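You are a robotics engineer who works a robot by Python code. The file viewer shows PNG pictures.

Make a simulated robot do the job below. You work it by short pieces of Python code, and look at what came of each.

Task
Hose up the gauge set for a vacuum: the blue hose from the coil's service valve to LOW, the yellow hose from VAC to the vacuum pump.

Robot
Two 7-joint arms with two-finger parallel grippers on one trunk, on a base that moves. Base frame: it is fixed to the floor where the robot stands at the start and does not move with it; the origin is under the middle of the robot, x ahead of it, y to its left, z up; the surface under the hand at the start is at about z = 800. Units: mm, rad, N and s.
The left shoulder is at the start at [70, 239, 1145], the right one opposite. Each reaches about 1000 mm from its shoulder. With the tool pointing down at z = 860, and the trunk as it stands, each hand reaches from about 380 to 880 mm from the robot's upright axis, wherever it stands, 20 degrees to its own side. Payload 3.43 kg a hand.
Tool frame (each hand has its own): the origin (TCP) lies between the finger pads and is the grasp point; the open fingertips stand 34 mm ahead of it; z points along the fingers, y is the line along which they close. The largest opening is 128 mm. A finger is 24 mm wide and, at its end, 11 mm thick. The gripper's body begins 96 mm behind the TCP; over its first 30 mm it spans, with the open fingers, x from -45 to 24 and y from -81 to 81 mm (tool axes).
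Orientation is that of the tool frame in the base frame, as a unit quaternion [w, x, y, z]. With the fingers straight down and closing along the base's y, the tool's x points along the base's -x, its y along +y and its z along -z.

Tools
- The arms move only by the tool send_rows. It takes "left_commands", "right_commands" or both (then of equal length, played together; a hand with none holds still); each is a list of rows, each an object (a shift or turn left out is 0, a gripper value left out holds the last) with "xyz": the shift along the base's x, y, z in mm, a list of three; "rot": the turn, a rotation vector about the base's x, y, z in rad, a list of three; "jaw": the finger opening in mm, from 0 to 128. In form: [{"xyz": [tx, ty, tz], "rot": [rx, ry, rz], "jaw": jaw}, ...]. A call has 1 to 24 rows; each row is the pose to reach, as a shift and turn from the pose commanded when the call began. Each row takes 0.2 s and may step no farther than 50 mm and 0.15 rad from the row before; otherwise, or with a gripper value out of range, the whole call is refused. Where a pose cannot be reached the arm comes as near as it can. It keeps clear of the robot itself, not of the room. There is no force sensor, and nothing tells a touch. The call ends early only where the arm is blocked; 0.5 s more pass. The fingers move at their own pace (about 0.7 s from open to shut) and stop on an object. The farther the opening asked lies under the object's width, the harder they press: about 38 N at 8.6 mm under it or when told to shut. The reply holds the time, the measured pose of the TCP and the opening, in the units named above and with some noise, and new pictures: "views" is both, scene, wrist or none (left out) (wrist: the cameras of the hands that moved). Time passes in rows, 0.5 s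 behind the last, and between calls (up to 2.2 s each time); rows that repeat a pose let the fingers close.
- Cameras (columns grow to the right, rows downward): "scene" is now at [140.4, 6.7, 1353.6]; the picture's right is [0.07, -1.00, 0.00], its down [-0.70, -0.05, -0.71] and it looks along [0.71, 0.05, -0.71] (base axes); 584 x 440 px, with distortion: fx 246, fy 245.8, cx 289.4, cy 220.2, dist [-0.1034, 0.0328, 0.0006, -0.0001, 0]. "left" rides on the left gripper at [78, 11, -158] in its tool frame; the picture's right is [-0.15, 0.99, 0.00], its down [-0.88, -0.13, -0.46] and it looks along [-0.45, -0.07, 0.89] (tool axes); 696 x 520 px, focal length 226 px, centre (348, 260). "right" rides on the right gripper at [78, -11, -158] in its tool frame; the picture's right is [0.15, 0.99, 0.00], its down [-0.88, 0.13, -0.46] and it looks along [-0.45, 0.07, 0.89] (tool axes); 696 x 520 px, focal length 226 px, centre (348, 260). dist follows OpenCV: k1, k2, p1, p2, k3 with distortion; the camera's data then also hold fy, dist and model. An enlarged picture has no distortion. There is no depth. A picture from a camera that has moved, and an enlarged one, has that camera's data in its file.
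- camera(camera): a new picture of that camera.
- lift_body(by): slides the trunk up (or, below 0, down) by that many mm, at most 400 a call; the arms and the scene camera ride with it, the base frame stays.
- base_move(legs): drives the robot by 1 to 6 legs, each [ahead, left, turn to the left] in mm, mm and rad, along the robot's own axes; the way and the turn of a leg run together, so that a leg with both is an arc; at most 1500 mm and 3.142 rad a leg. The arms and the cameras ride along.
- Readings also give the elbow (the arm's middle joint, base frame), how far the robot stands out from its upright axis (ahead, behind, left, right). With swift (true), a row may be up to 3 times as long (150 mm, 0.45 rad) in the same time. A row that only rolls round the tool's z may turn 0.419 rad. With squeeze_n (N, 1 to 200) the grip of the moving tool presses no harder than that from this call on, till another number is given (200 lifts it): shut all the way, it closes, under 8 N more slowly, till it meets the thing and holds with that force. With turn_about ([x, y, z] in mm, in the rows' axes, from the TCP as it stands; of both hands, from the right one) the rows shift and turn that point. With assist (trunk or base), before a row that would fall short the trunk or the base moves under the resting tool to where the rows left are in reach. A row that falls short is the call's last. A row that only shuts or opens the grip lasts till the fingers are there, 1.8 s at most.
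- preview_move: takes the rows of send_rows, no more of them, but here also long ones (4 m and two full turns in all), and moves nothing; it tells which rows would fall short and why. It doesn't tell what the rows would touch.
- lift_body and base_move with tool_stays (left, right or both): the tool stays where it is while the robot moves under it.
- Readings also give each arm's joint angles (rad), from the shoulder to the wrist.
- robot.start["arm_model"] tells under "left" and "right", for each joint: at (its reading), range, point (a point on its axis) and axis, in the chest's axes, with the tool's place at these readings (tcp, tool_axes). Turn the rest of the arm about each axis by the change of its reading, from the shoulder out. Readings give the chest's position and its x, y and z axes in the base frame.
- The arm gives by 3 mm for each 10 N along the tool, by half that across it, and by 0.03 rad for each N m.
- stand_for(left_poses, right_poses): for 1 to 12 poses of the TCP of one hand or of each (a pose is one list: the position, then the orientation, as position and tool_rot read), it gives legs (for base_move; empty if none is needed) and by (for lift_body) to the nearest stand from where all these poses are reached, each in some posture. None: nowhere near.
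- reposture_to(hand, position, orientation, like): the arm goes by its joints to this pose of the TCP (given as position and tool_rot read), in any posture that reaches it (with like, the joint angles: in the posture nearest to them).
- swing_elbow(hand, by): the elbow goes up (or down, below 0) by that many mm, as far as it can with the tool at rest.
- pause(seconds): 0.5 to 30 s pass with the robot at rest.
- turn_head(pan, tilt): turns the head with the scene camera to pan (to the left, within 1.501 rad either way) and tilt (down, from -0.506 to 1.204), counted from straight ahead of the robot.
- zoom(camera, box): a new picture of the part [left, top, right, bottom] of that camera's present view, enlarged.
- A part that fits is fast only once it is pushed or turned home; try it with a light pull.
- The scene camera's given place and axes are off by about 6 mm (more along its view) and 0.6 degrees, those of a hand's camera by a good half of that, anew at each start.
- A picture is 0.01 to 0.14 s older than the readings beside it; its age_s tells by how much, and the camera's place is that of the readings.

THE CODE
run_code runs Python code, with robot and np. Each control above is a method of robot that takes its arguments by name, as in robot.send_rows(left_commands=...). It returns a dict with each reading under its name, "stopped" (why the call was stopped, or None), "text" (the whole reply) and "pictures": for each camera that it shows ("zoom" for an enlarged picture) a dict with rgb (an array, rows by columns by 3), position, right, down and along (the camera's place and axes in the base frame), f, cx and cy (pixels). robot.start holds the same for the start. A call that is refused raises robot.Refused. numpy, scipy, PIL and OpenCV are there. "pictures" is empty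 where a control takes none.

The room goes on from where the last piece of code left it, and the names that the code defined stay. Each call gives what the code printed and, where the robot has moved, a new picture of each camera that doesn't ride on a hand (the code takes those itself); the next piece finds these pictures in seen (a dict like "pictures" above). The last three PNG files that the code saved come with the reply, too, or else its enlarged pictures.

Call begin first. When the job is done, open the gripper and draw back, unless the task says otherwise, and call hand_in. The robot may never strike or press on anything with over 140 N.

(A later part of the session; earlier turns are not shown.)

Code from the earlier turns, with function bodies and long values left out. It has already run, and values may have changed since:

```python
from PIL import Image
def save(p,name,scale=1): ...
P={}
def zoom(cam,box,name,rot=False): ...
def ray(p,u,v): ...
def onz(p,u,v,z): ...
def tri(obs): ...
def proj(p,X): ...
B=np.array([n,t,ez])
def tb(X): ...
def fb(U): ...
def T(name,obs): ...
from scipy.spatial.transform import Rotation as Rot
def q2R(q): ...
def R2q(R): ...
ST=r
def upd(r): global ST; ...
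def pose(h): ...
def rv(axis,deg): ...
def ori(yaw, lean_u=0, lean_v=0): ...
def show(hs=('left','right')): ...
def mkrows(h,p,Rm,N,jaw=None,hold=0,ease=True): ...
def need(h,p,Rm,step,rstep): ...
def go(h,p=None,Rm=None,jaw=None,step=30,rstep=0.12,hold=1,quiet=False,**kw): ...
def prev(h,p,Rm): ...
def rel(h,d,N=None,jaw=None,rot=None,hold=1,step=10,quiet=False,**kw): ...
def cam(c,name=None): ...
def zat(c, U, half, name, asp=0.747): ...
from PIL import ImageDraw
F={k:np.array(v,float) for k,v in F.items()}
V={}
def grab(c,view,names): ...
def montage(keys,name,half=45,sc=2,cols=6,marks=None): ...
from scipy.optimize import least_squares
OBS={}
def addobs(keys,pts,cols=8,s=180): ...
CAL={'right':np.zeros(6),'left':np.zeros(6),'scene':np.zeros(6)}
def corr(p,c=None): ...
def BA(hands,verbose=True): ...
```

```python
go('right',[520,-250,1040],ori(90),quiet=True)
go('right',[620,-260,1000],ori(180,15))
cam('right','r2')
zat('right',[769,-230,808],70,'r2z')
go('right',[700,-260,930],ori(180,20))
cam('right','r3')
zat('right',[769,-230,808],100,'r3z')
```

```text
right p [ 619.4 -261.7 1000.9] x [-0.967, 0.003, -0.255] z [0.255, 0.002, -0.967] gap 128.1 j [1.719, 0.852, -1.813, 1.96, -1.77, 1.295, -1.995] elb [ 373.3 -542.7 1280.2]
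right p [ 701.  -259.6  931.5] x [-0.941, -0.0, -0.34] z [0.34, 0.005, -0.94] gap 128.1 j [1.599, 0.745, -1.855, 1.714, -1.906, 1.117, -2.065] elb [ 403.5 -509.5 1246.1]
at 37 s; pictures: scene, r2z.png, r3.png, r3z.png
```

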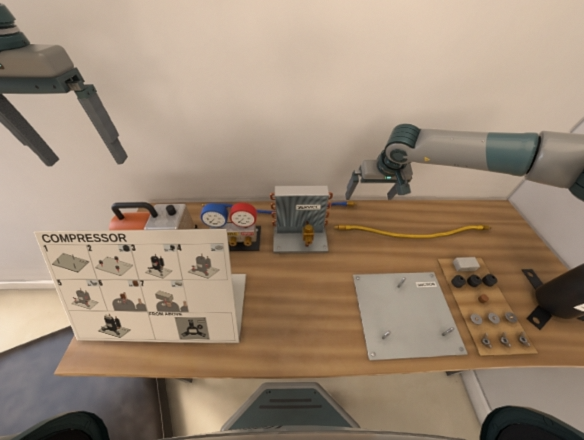

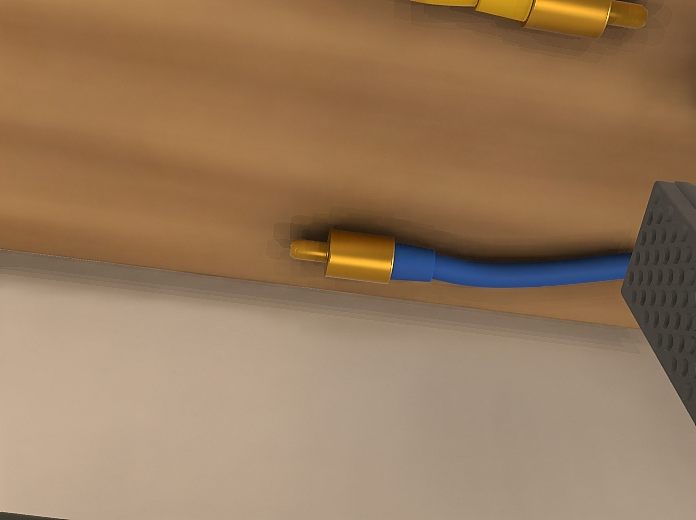

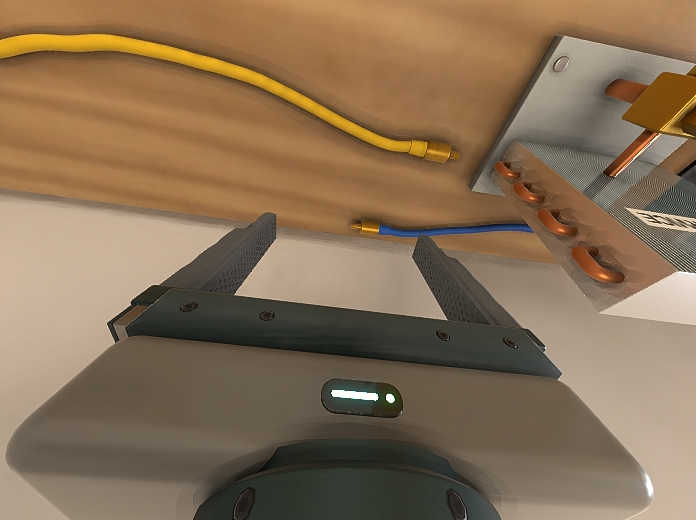

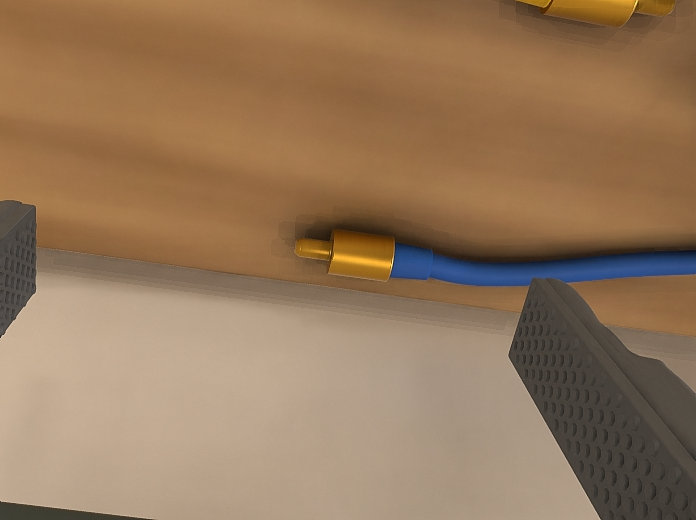

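```python
def OZ(name,u,v,z): return tb(onz(corr(P[name]),u,v,z))
def TR(*obs):
    X,e=tri([(corr(P[nm]),u,v) for nm,u,v in obs]); return tb(X),e
for nm,pts in (('r2z',[(290,249),(328,253),(393,259),(435,265),(500,274),(620,266)]),('r3z',[(294,247),(331,252),(393,258),(432,264),(500,271),(620,266)])):
    print([OZ(nm,u,v,809) for u,v in pts])
print('edge',OZ('r2z',0,249,800),OZ('r2z',636,326,800),OZ('r3z',40,248,800),OZ('r3z',690,335,800))
print('shadow',OZ('r2z',0,273,800),OZ('r2z',600,345,800),OZ('r3z',40,268,800))
print('yellow',[OZ('r3',u,v,808) for u,v in [(461,156),(450,154),(427,150),(412,147),(380,143),(250,77),(100,42),(0,47)]])
print('coil', OZ('r3',471,190,808), OZ('r3',602,313,976), OZ('r3',585,270,950))
# the wall, by the room's corner line and skirting, from the scene camera
r=upd(robot.turn_head(pan=0.9,tilt=0.75)); P['s1']=r['pictures']['scene']; save(P['s1'],'s1.png',2)
r=upd(robot.turn_head(pan=0,tilt=0.85))
```

```text
[array([ 768.6, -250.1,  809. ]), array([ 768.1, -235.8,  809. ]), array([ 766.7, -211.3,  809. ]), array([ 766.8, -195.2,  809. ]), array([ 766.8, -170.1,  809. ]), array([ 755.2, -127.3,  809. ])]
[array([ 768.4, -250.9,  809. ]), array([ 768.1, -236.2,  809. ]), array([ 766.5, -211.6,  809. ]), array([ 766.6, -195.8,  809. ]), array([ 765.1, -168.5,  809. ]), array([ 754.1, -123.9,  809. ])]
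edge [ 795.4 -360.4  800. ] [ 790.9 -106.7  800. ] [ 795.3 -353.7  800. ] [791.3 -71.6 800. ]
shadow [ 807.8 -360.7  800. ] [ 803.6 -117.4  800. ] [ 806.4 -354.6  800. ]
yellow [array([ 657.2, -151.5,  808. ]), array([ 657.2, -163.6,  808. ]), array([ 657.3, -188.4,  808. ]), array([ 657. , -204.6,  808. ]), array([ 658.6, -237.8,  808. ]), array([ 624.6, -362.2,  808. ]), array([ 620.6, -481.3,  808. ]), array([ 637.1, -569.5,  808. ])]
coil [ 691.4 -120.8  808. ] [ 675.6 -102.9  976. ] [ 665.7 -105.1  950. ]
at 40 s; pictures: scene, s1.png
```

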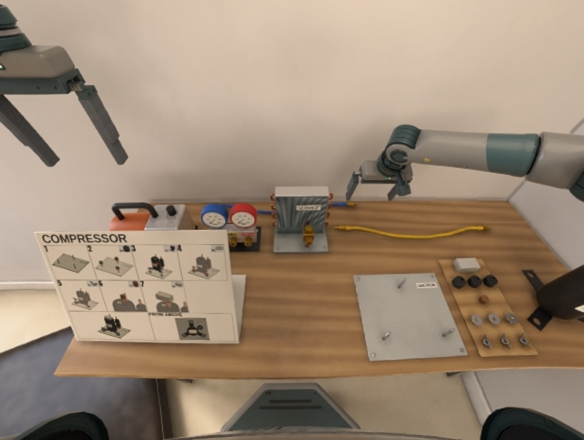

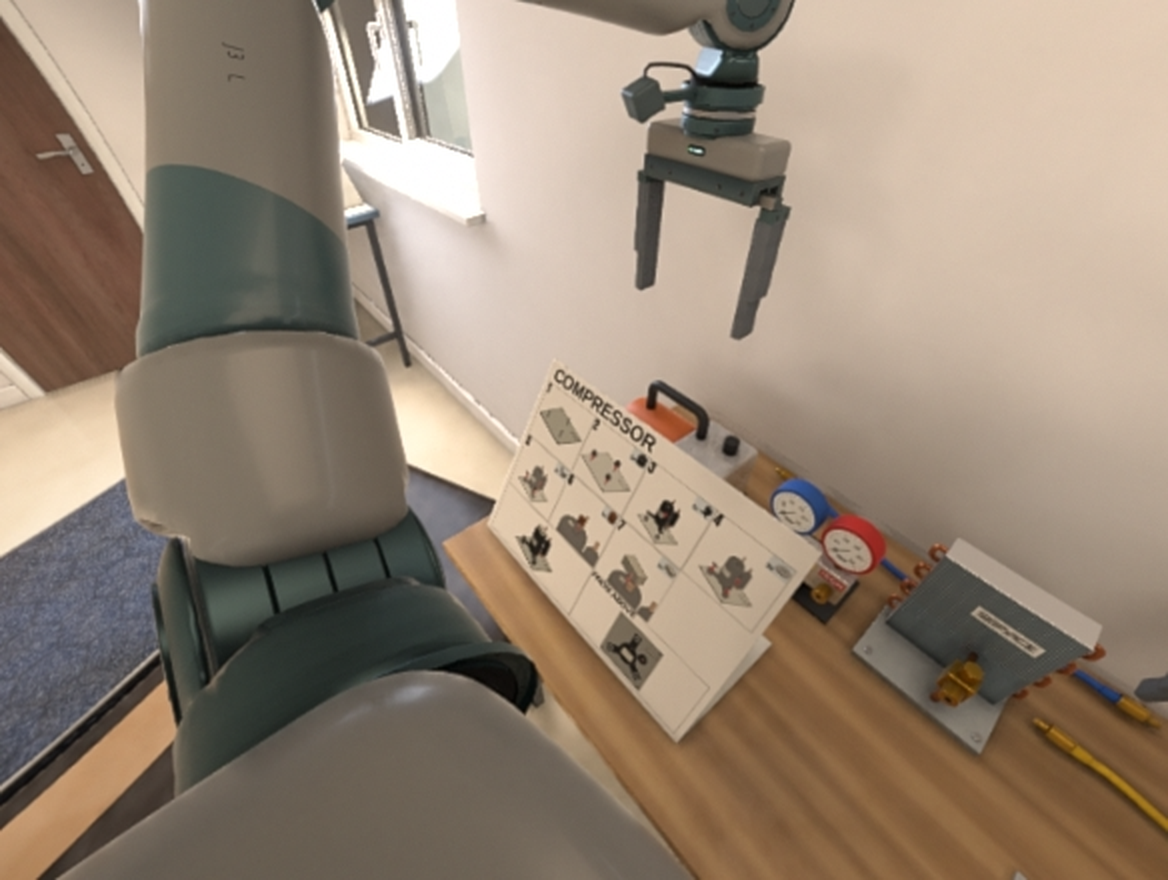

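```python
go('right',[640,-330,1000],ori(150,0),quiet=True)
prev('right',[690,-400,960],ori(90,0,-50))
go('right',[690,-400,960],ori(90,0,-50))
cam('right','r4')
zat('right',[805,-890,830],58,'r4z')
```

```text
every row is in reach
right p [ 691.4 -398.6  961. ] x [0.004, 0.641, -0.767] z [-0.008, -0.767, -0.641] gap 128.1 j [1.621, 0.51, -2.044, 1.388, -1.991, 1.822, -0.674] elb [ 455.9 -422.3 1252.6]
at 45 s; pictures: scene, r4.png, r4z.png
```

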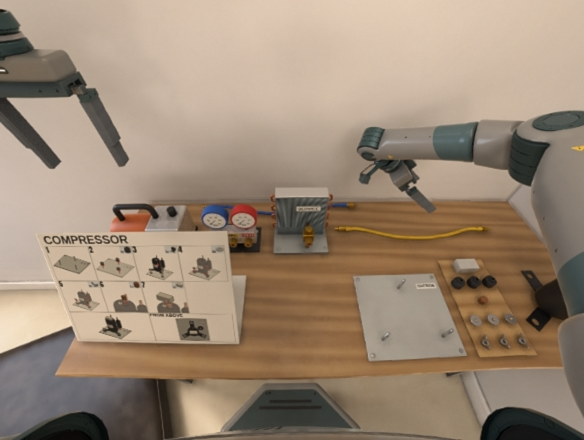

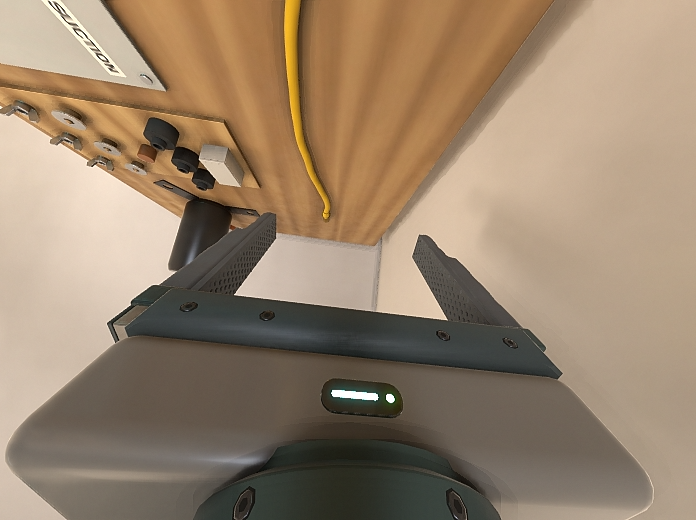

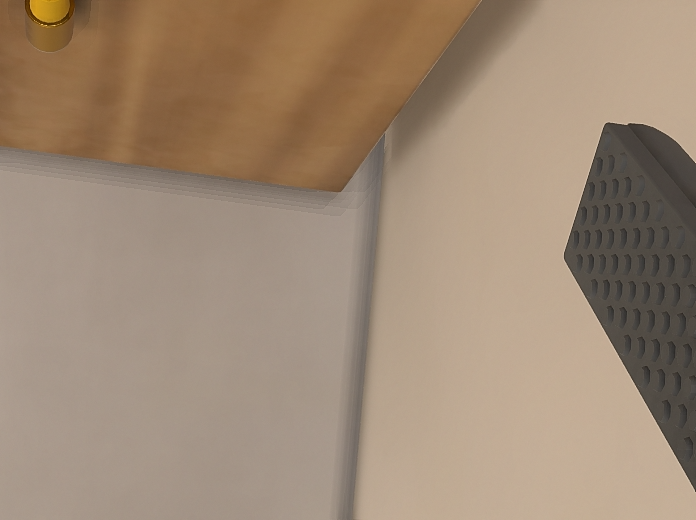

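```python
c=OZ('r4z',341,191,800); print(c)
for vv in (c[1]-10,c[1]-25,c[1]-40):
  for (u,v) in [(381,195),(354,515)]:
    o,d=ray(corr(P['r4z']),u,v); o=tb(o); d=tb(d); print(o+d*(vv-o[1])/d[1])
print(OZ('r4',326,217,808))
```

```text
[ 797.8 -871.1  800. ]
[ 820.4 -881.1  795.9]
[ 821.  -881.1  958. ]
[ 823.6 -896.1  791. ]
[ 824.3 -896.1  956.9]
[ 826.9 -911.1  786.2]
[ 827.6 -911.1  955.8]
[ 651.7 -691.7  808. ]
at 45 s; pictures: none, as the robot has not moved
```

```python
def intool(name,u,v,z=34,c=None):
    p=P[name]; o,d=ray(corr(p,c),u,v); pt,Rm=p['tool']
    o=Rm.T@(tb(o)-pt); d=Rm.T@tb(d); return o+d*(z-o[2])/d[2]
for c in (np.zeros(6),None):
    print([intool('r3z',u,v,c=c) for u,v in [(534,279),(510,356),(35,206),(35,292)]],[intool('r4z',u,v,c=c) for u,v in [(607,124),(564,258)]])
p=P['r3z'];pt,Rm=p['tool'];print(Rm.T@(tb(corr(p)['position'])-pt),Rm.T@(tb(p['position'])-pt))
go('right',[640,-330,1000],ori(150,0),quiet=True)
go('right',[720,-221,930],ori(180,20),jaw=10)
grab('right','G',['cR'])
cam('right','r5')
zat('right',[767,-221,809],58,'r5z')
```

```text
[array([15.4, 63.5, 34. ]), array([-7.2, 63.4, 34. ]), array([ 15.9, -64.7,  34. ]), array([ -7.2, -64.6,  34. ])] [array([14.8, 61.7, 34. ]), array([-8.1, 61.4, 34. ])]
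[array([13.5, 64.1, 34. ]), array([-9. , 64.3, 34. ]), array([ 13. , -63.9,  34. ]), array([-10.1, -63.7,  34. ])] [array([12.9, 62.3, 34. ]), array([-9.9, 62.3, 34. ])]
[  75.5  -11.3 -157.9] [  78.3  -10.4 -158.1]
right p [ 720.9 -220.1  929.9] x [-0.939, 0.0, -0.344] z [0.344, -0.004, -0.939] gap 10.3 j [1.576, 0.648, -1.827, 1.642, -1.915, 1.141, -2.037] elb [ 431.1 -475.6 1241.9]
at 50 s; pictures: scene, r5.png, r5z.png
```

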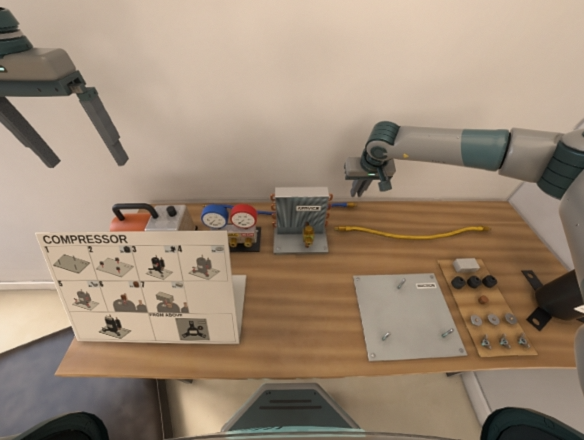

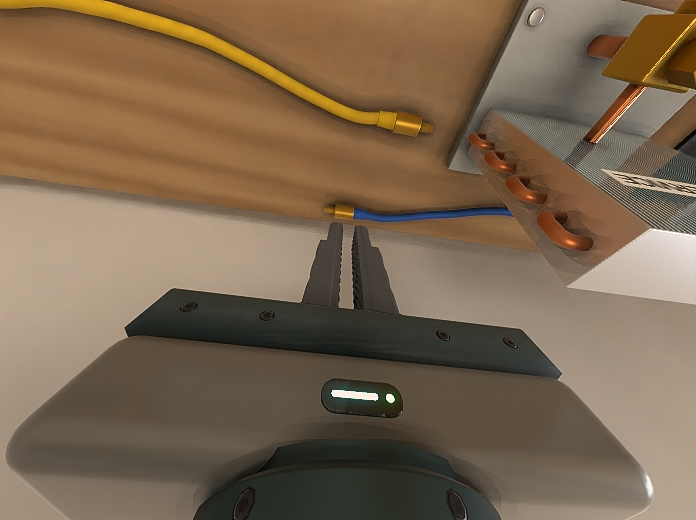

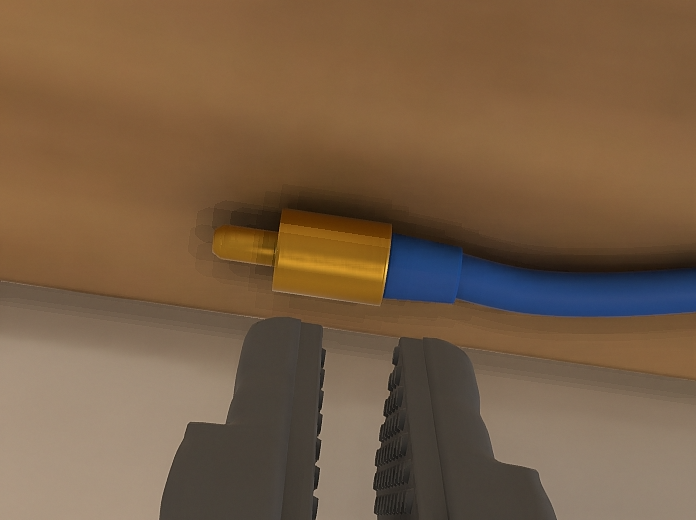

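```python
print(TR(('r5z',277,250),('r3z',331,252),('r2z',328,253)), OZ('r5z',277,250,809),OZ('r5z',386,264,809))
go('right',[767,-222,880],ori(180,20),step=15)
go('right',[778,-222,850],ori(180,20),step=8,hold=2)
upd(robot.pause(seconds=0.5)); show(['right'])
cam('right','r6')
zat('right',[767,-221,809],58,'r6z')
zat('scene',[767,-221,809],49,'s6z')
```

```text
(array([ 772. , -235.6,  804.8]), array([0.9, 0.4, 0.5])) [ 770. -236.  809.] [ 769.2 -212.1  809. ]
right p [ 767.6 -223.1  881.2] x [-0.939, 0.001, -0.343] z [0.343, -0.002, -0.939] gap 10.3 j [1.491, 0.564, -1.826, 1.408, -1.901, 1.051, -2.161] elb [ 444.6 -439.9 1206.4]
right p [ 777.8 -221.5  849.1] x [-0.94, 0.004, -0.342] z [0.342, 0.004, -0.94] gap 10.3 j [1.44, 0.531, -1.826, 1.323, -1.904, 1.0, -2.196] elb [ 449.8 -429.1 1185.4]
right p [ 777.7 -221.3  849.2] x [-0.94, 0.004, -0.342] z [0.342, 0.004, -0.94] gap 10.3 j [1.44, 0.531, -1.826, 1.323, -1.906, 1.0, -2.196] elb [ 449.8 -429.1 1185.4]
at 53 s; pictures: scene, r6.png, r6z.png, s6z.png
```

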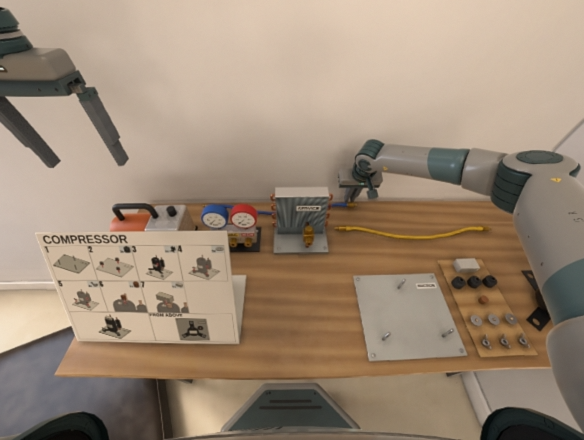

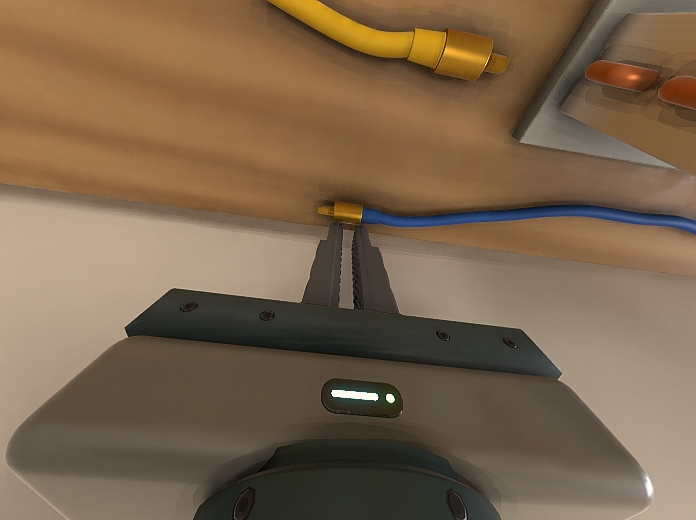

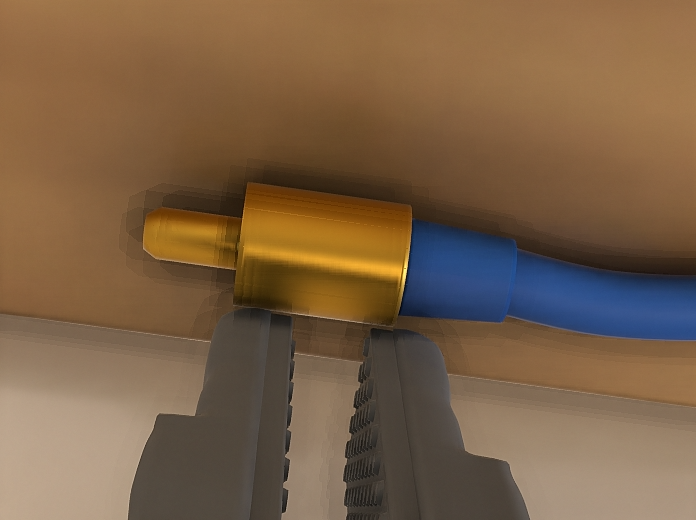

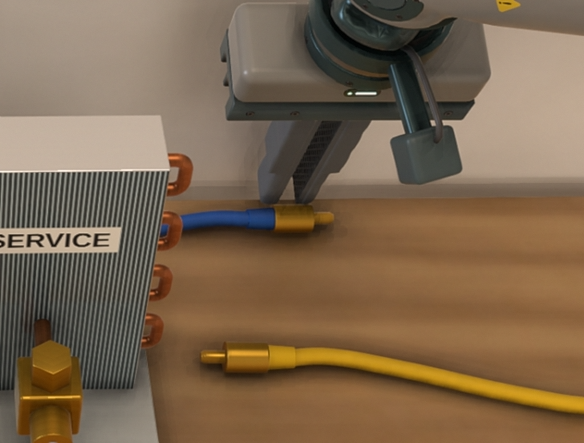

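```python
print(OZ('r6z',240,245,809),OZ('r6z',405,265,809),OZ('r6z',144,234,809))
print(OZ('r5z',277,250,809),OZ('r5z',386,264,809),OZ('r5z',212,242,809))
for z in (803,806,809,812):
    print(z,np.linalg.norm(OZ('r6z',144,234,z)-OZ('r6z',511,281,z)),np.linalg.norm(OZ('r5z',212,242,z)-OZ('r5z',459,276,z)))
Y=[('r6',449,53),('r5',396,123),('r3',427,150)]
print(TR(('r6',440,51),('r5',394,122),('r3',427,150),('r1y',288,245)))
print(TR(('r6',508,65),('r5',435,129),('r3',461,156),('r1y',393,257)))
```

```text
[ 770.1 -236.4  809. ] [ 769.3 -212.3  809. ] [ 770.7 -250.2  809. ]
[ 770. -236.  809.] [ 769.2 -212.1  809. ] [ 770.5 -250.1  809. ]
803 55.626261490768755 55.47148994636602
806 54.64194157280593 54.80913562200639
809 53.65762165484302 54.14678129764682
812 52.67330173688017 53.484426973287164
(array([ 659.2, -189.8,  806.1]), array([1.2, 1.2, 2.4, 0.2]))
(array([ 659.4, -150. ,  804.2]), array([1. , 1. , 1. , 0.4]))
at 53 s; pictures: none, as the robot has not moved
```

```python
rel('right',[7,0,0],step=4)
rel('right',[1,0,-10],step=4)
zat('right',[771,-221,805],58,'r7z')
rel('right',[-25,0,0],step=4)
zat('right',[750,-221,805],58,'r8z')
```

```text
right p [ 785.2 -220.8  850.9] x [-0.94, 0.004, -0.342] z [0.342, 0.004, -0.94] gap 10.3 j [1.436, 0.515, -1.822, 1.288, -1.892, 0.997, -2.218] elb [ 451.5 -424.8 1188.1]
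right p [ 787.  -221.1  838.5] x [-0.94, 0.003, -0.341] z [0.341, 0.002, -0.94] gap 10.3 j [1.421, 0.508, -1.824, 1.267, -1.897, 0.983, -2.225] elb [ 450.9 -420.5 1180.2]
right p [ 761.6 -221.6  839.9] x [-0.939, 0.003, -0.343] z [0.343, 0.002, -0.939] gap 10.3 j [1.438, 0.55, -1.859, 1.384, -1.941, 0.983, -2.133] elb [ 444.3 -440.9 1190. ]
at 57 s; pictures: scene, r7z.png, r8z.png
```

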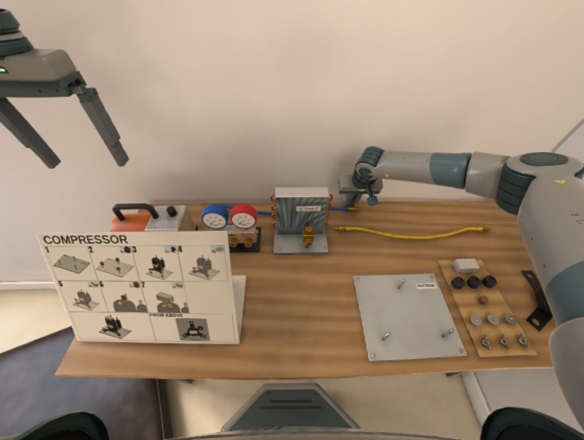

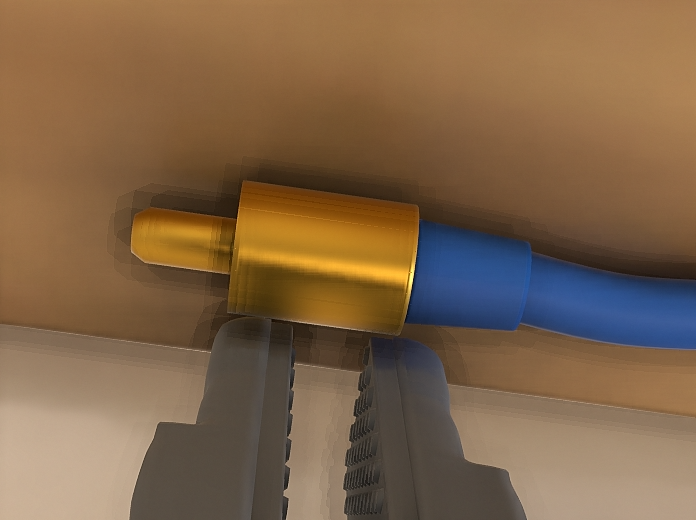

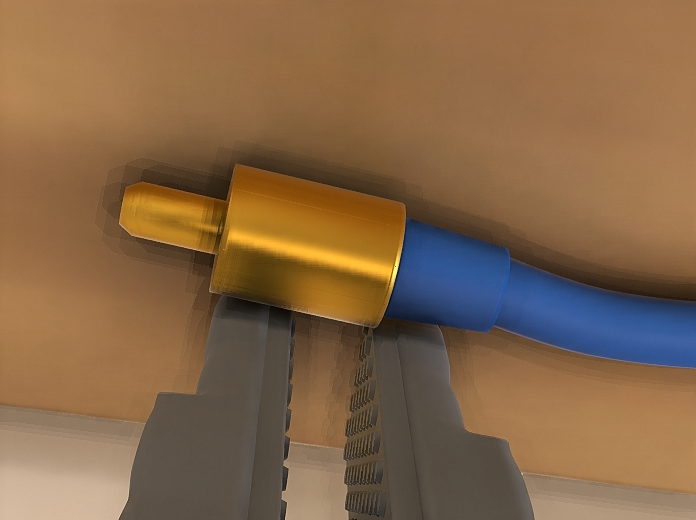

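```python
rel('right',[-35,0,0],step=4)
cam('right','r9')
rel('right',[6,0,4],step=5,quiet=True)
rel('right',[-15,0,70],step=20,quiet=True)
go('right',[660,-260,1010],ori(180,0),jaw=50)
zat('right',[715,-221,805],90,'r9z')
for y in (90,0,-88): 
    pass
print(robot.preview_move(right_commands=[{'xyz':[0,0,0],'rot':[0,0,-a]} for a in np.linspace(0.2,4.7,20)])['text'])
```

```text
right p [ 726.1 -221.   839.4] x [-0.939, 0.003, -0.343] z [0.343, 0.002, -0.939] gap 10.3 j [1.443, 0.606, -1.871, 1.531, -2.009, 1.009, -2.026] elb [ 434.1 -457.3 1193.2]
right p [ 659.3 -260.1 1007.8] x [-1.0, -0.002, 0.002] z [-0.002, 0.0, -1.0] gap 50.2 j [1.716, 0.702, -1.796, 1.587, -1.463, 1.436, -2.283] elb [ 413.6 -493.1 1286.6]
every row is in reach
at 62 s; pictures: scene, r9.png, r9z.png
```

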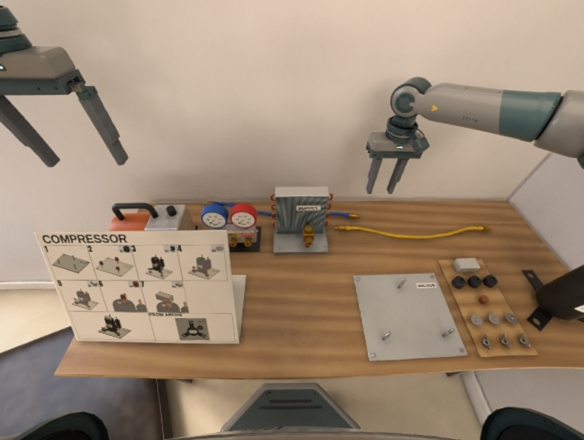

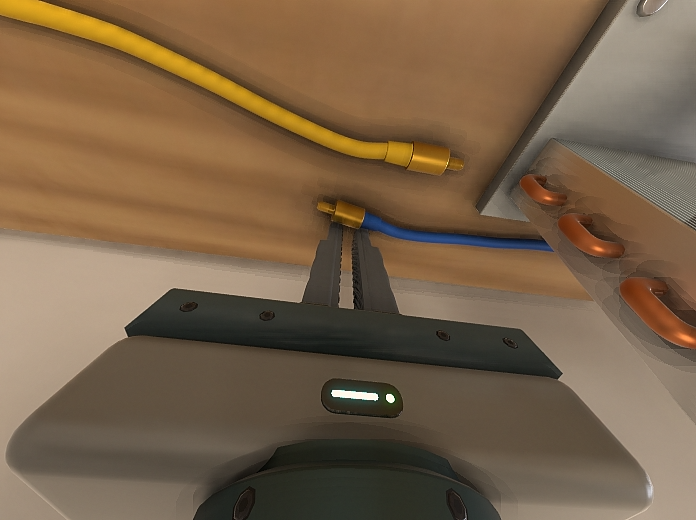

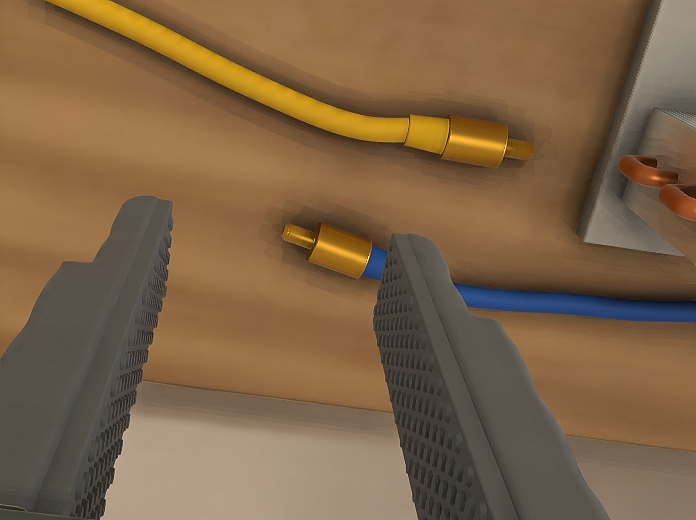

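```python
a=OZ('r9z',283,231,805); b=OZ('r9z',366,260,805); print(a,b,np.degrees(np.arctan2(*(a-b)[1::-1])))
go('right',[660,-260,1008],ori(60),quiet=True)
go('right',[660,-260,1008],ori(-50),quiet=True)
go('right',[708,-225,960],ori(-103),jaw=44)
cam('right','r10')
zat('right',[712,-221,805],58,'r10z')
```

```text
[ 708.2 -250.1  805. ] [ 715.7 -211.7  805. ] -101.0160399390918
right p [ 706.4 -227.3  959.9] x [-0.229, -0.973, 0.003] z [-0.006, -0.001, -1.0] gap 44.2 j [1.717, 0.531, -1.986, 1.374, -1.372, 1.265, 2.585] elb [ 450.2 -429.9 1293.4]
at 72 s; pictures: scene, r10.png, r10z.png
```

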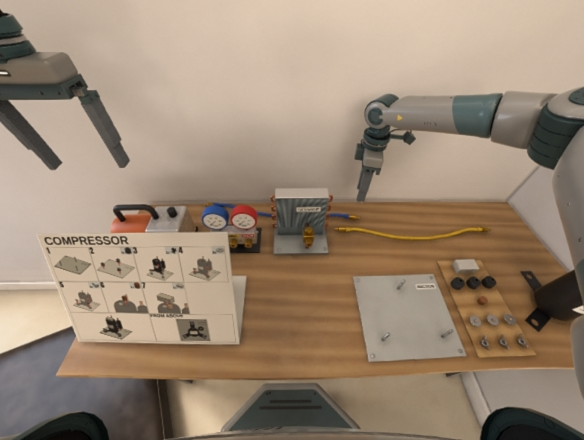

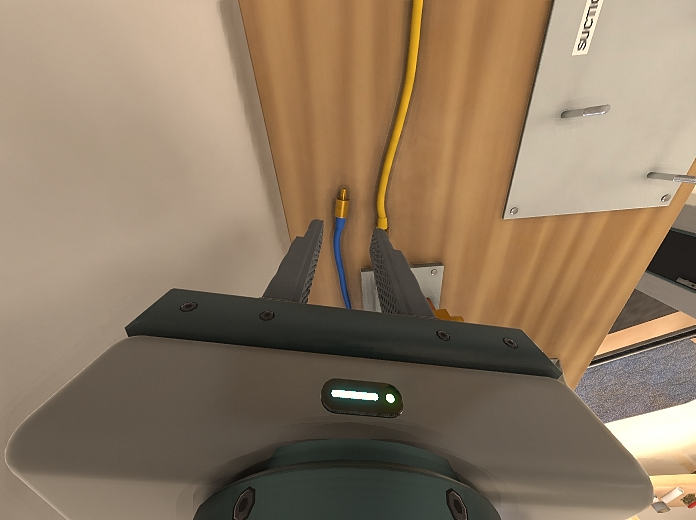

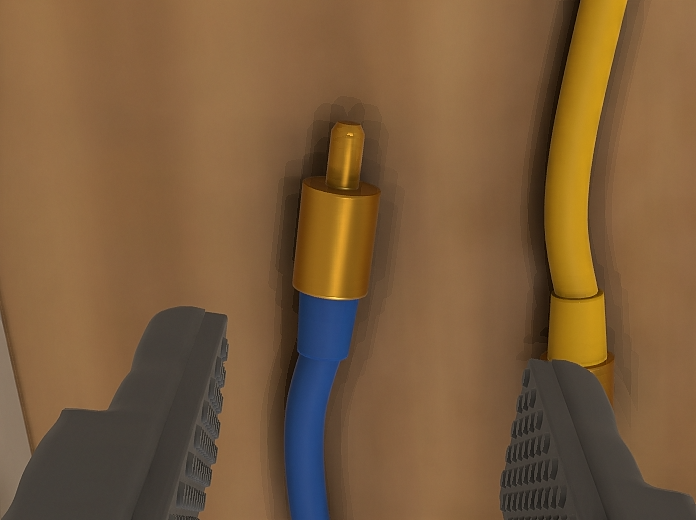

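```python
print(TR(('r10z',348,127),('r9z',283,231)),TR(('r10z',341,187),('r9z',315,241)),TR(('r10z',329,288),('r9z',366,260)))
a=OZ('r10z',348,127,806); f_=OZ('r10z',341,187,806); b=OZ('r10z',329,288,806); print(a,f_,b,np.degrees(np.arctan2(*(a-b)[1::-1])))
yaw=np.degrees(np.arctan2(*(a-b)[1::-1])); d=(a-b)/np.linalg.norm(a-b)
g=f_-d*16
go('right',[g[0],g[1],868],ori(yaw),jaw=36,step=20,hold=2)
upd(robot.pause(seconds=0.5)); show(['right'])
zat('right',g,58,'r11z')
zat('scene',g,49,'s11z')
cam('left','l11')
```

```text
(array([ 708.4, -249.4,  805.5]), array([0.8, 0.8])) (array([ 711.3, -235.2,  803.1]), array([0.2, 0.2])) (array([ 716.2, -211.5,  803.5]), array([0.1, 0.1]))
[ 708.6 -248.7  806. ] [ 711.3 -235.6  806. ] [ 716.1 -212.3  806. ] -101.59573129164191
right p [ 713.6 -218.6  867.9] x [-0.206, -0.979, 0.0] z [0.008, -0.002, -1.0] gap 36.4 j [1.595, 0.471, -2.037, 1.283, -1.419, 1.138, 2.548] elb [ 463.4 -411.2 1239.7]
right p [ 713.5 -218.4  868.1] x [-0.206, -0.979, -0.001] z [0.01, -0.001, -1.0] gap 36.4 j [1.597, 0.473, -2.037, 1.285, -1.421, 1.136, 2.55] elb [ 463.4 -411.2 1239.7]
at 74 s; pictures: scene, r11z.png, s11z.png, l11.png
```

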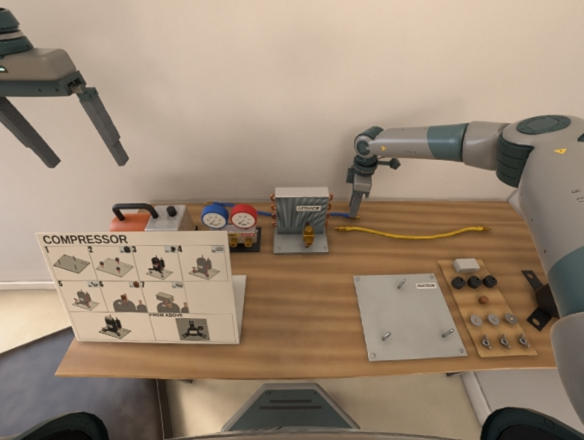

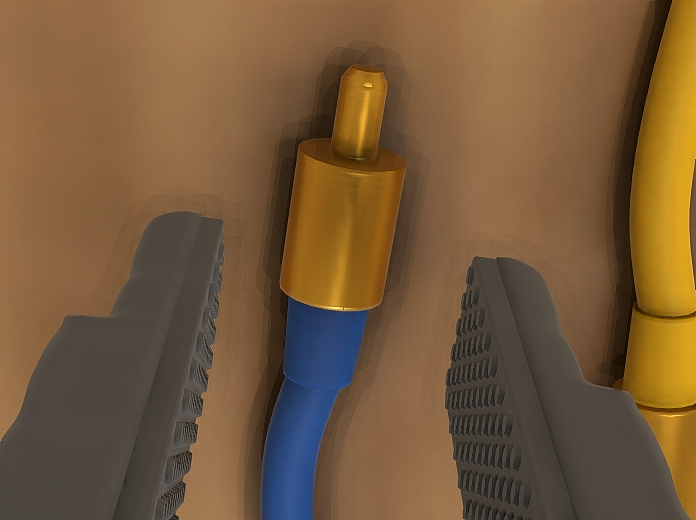

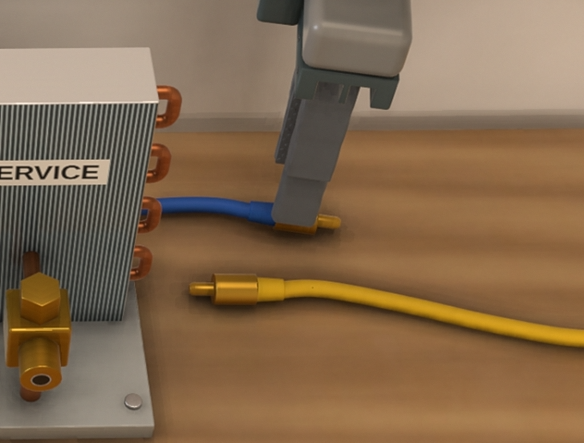

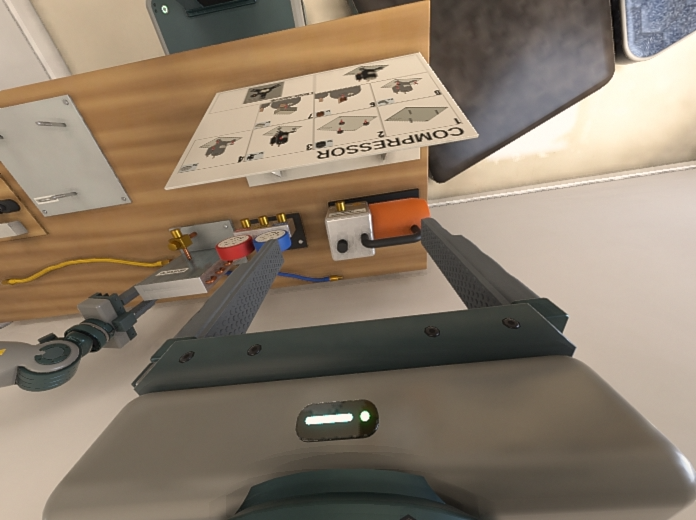

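```python
zat('left',[770,250,805],58,'l11z')
print(TR(('r11z',364,71),('r9z',283,231),('r10z',348,127)),TR(('r11z',352,155),('r10z',341,187),('r9z',315,241)))
print([intool('r11z',u,v) for u,v in [(222,220),(473,257)]],[intool('r11z',u,v,z=62) for u,v in [(364,71),(352,155),(331,294)]])
```

```text
(array([ 709. , -248.9,  804. ]), array([0.9, 1.2, 0.7])) (array([ 711.7, -234.8,  802.3]), array([0.7, 0.3, 0.5]))
[array([ 11.6, -20.4,  34. ]), array([11.8, 17. , 34. ])] [array([30.6, -1.9, 62. ]), array([17. , -1.6, 62. ]), array([-7.4, -1.2, 62. ])]
at 74 s; pictures: l11z.png
```

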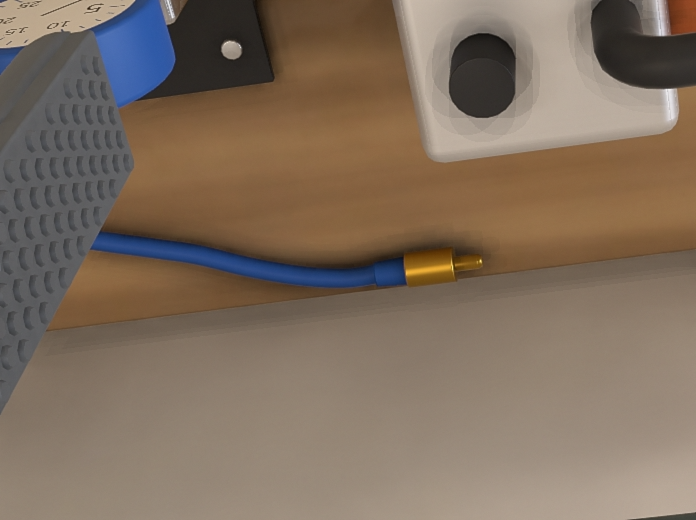

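```python
rel('right',[0,0,-35],step=6,hold=2)
zat('right',g,58,'r12z')
rel('right',[0,0,0],N=1,hold=0,jaw=0)
zat('right',g,58,'r13z')
```

```text
right p [ 714.7 -218.4  834.5] x [-0.206, -0.979, -0.001] z [0.007, -0.0, -1.0] gap 36.5 j [1.541, 0.454, -2.04, 1.237, -1.438, 1.1, 2.532] elb [ 466.3 -402.9 1220.6]
right p [ 714.8 -218.3  834.5] x [-0.203, -0.979, 0.0] z [0.005, -0.001, -1.0] gap 16.3 j [1.539, 0.452, -2.04, 1.232, -1.435, 1.101, 2.529] elb [ 465.6 -401.6 1215.7]
at 77 s; pictures: scene, r12z.png, r13z.png
```

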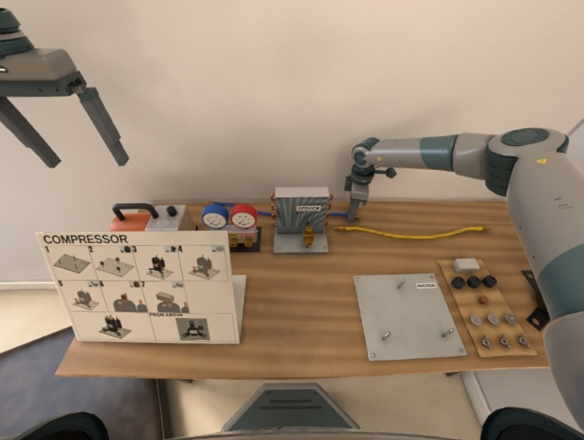

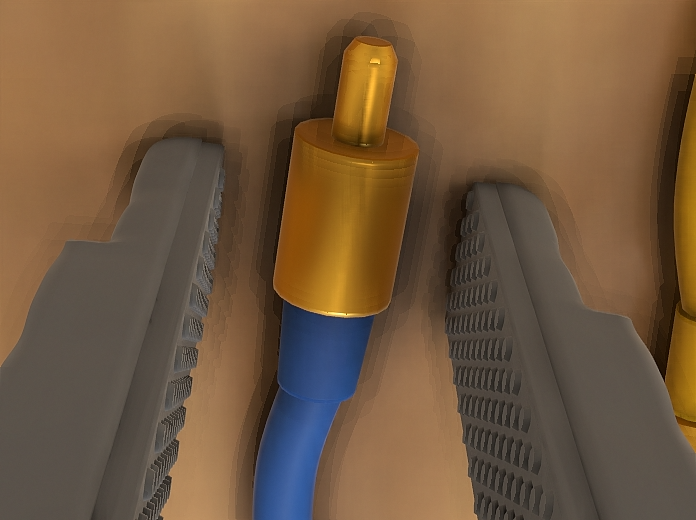

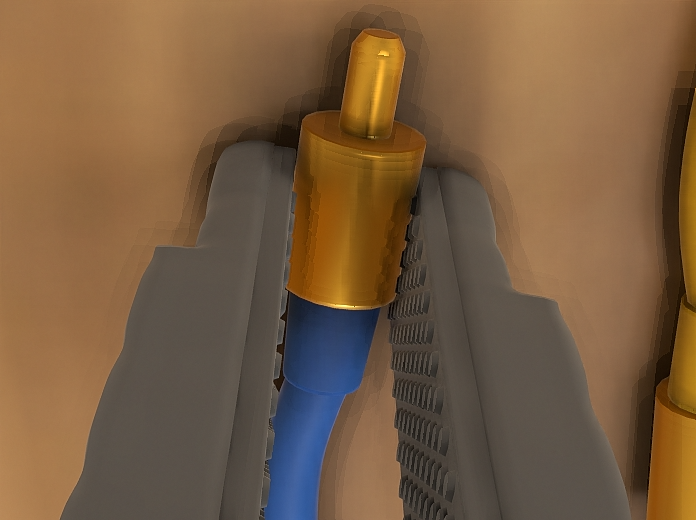

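```python
rel('right',[0,0,0],N=1,hold=0,jaw=28)
for i in range(3):
    rel('right',[0,0,-2],N=2,hold=1)
    zat('right',g,58,'r14z%d'%i)
```

```text
right p [ 715.2 -218.7  834.3] x [-0.203, -0.979, -0.003] z [0.003, 0.002, -1.0] gap 28.3 j [1.539, 0.452, -2.039, 1.229, -1.431, 1.105, 2.525] elb [ 465.6 -401.6 1215.7]
right p [ 715.2 -218.7  834.3] x [-0.203, -0.979, -0.003] z [0.003, 0.002, -1.0] gap 28.3 j [1.538, 0.45, -2.039, 1.225, -1.431, 1.105, 2.524] elb [ 464.7 -399.5 1215.5]
right p [ 715.1 -218.7  834.3] x [-0.203, -0.979, -0.003] z [0.003, 0.002, -1.0] gap 28.2 j [1.536, 0.45, -2.037, 1.223, -1.431, 1.107, 2.522] elb [ 464.7 -399.5 1215.5]
right p [ 715.1 -218.7  834.3] x [-0.203, -0.979, -0.003] z [0.003, 0.002, -1.0] gap 28.2 j [1.536, 0.45, -2.037, 1.222, -1.429, 1.105, 2.52] elb [ 464.7 -399.5 1215.5]
at 79 s; pictures: scene, r14z0.png, r14z1.png, r14z2.png
```

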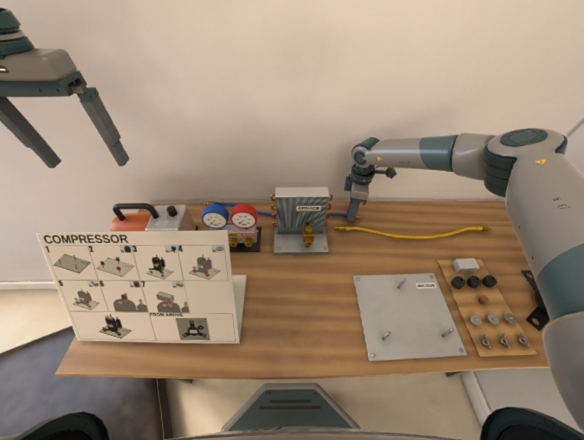

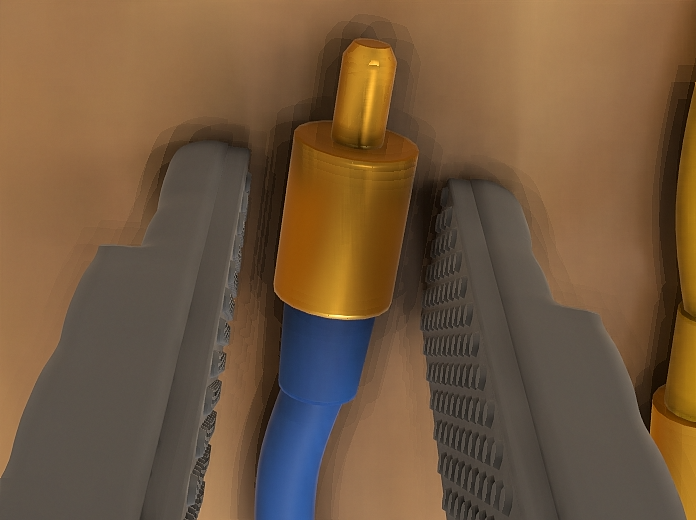

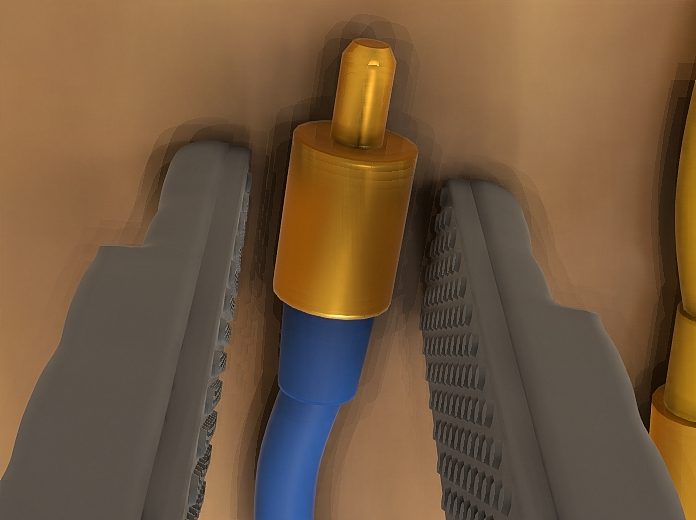

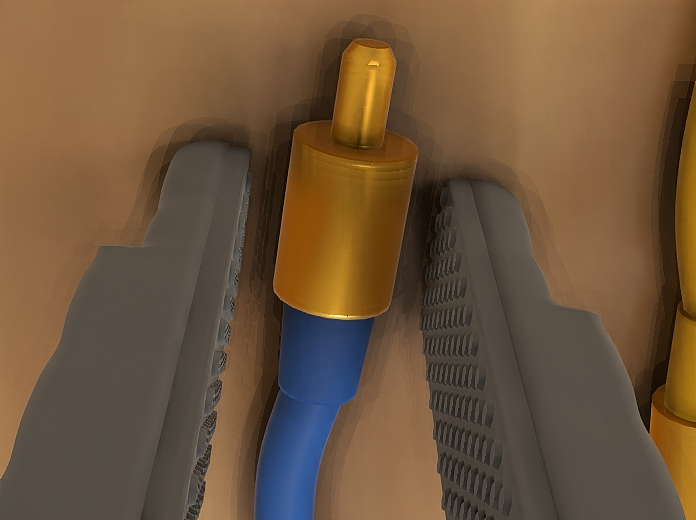

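```python
rel('right',[0,0,7.5],N=2,hold=1)
rel('right',[0,0,0],N=1,hold=0,jaw=0)
zat('right',g,58,'r15z')
rel('right',[-2,-20,50],step=10)
p_,R_=pose('right'); zat('right',p_+R_@[8,0,25],58,'r16z')
cam('left','l16')
```

```text
right p [ 715.  -218.6  834.4] x [-0.203, -0.979, 0.0] z [0.003, -0.001, -1.0] gap 28.2 j [1.539, 0.452, -2.039, 1.234, -1.435, 1.105, 2.529] elb [ 464.6 -404.  1217.4]
right p [ 714.5 -217.3  834. ] x [-0.203, -0.979, -0.001] z [0.01, -0.001, -1.0] gap 16.3 j [1.543, 0.457, -2.042, 1.248, -1.445, 1.096, 2.541] elb [ 464.9 -404.  1221.9]
right p [ 712.3 -238.   884.4] x [-0.2, -0.98, 0.002] z [0.009, -0.004, -1.0] gap 16.3 j [1.62, 0.517, -2.025, 1.314, -1.424, 1.159, 2.531] elb [ 455.4 -424.8 1249.4]
at 82 s; pictures: scene, r15z.png, r16z.png, l16.png
```

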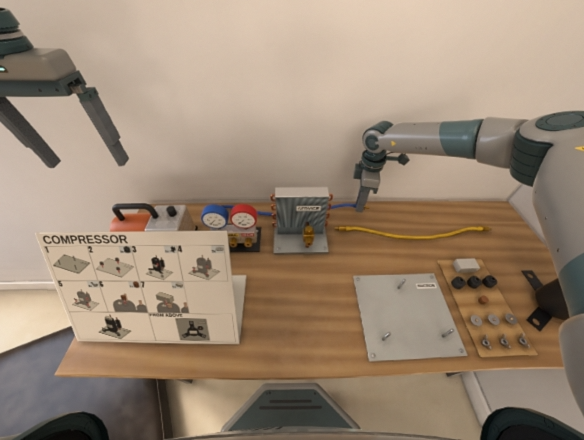

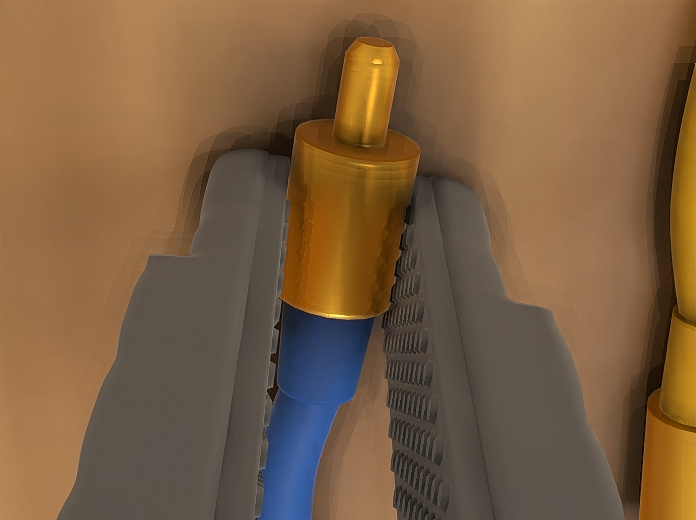

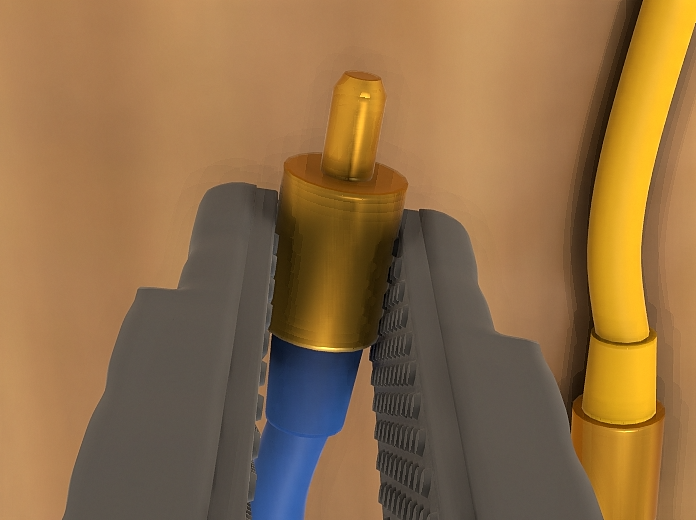

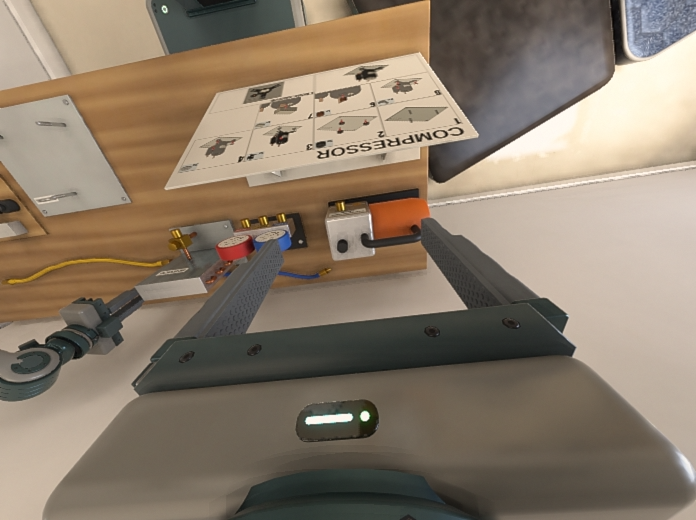

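```python
go('right',[715,-340,1020],ori(-95),step=20)
cam('left','l17')
p_,R_=pose('right'); zat('right',p_+R_@[8,0,25],58,'r17z')
zat('scene',[700,-150,900],130,'s17z')
```

```text
right p [ 714.5 -339.7 1021.1] x [-0.089, -0.996, -0.005] z [-0.003, 0.005, -1.0] gap 16.3 j [1.817, 0.684, -1.998, 1.307, -1.309, 1.361, 2.211] elb [ 415.3 -488.7 1317.6]
at 85 s; pictures: scene, l17.png, r17z.png, s17z.png
```

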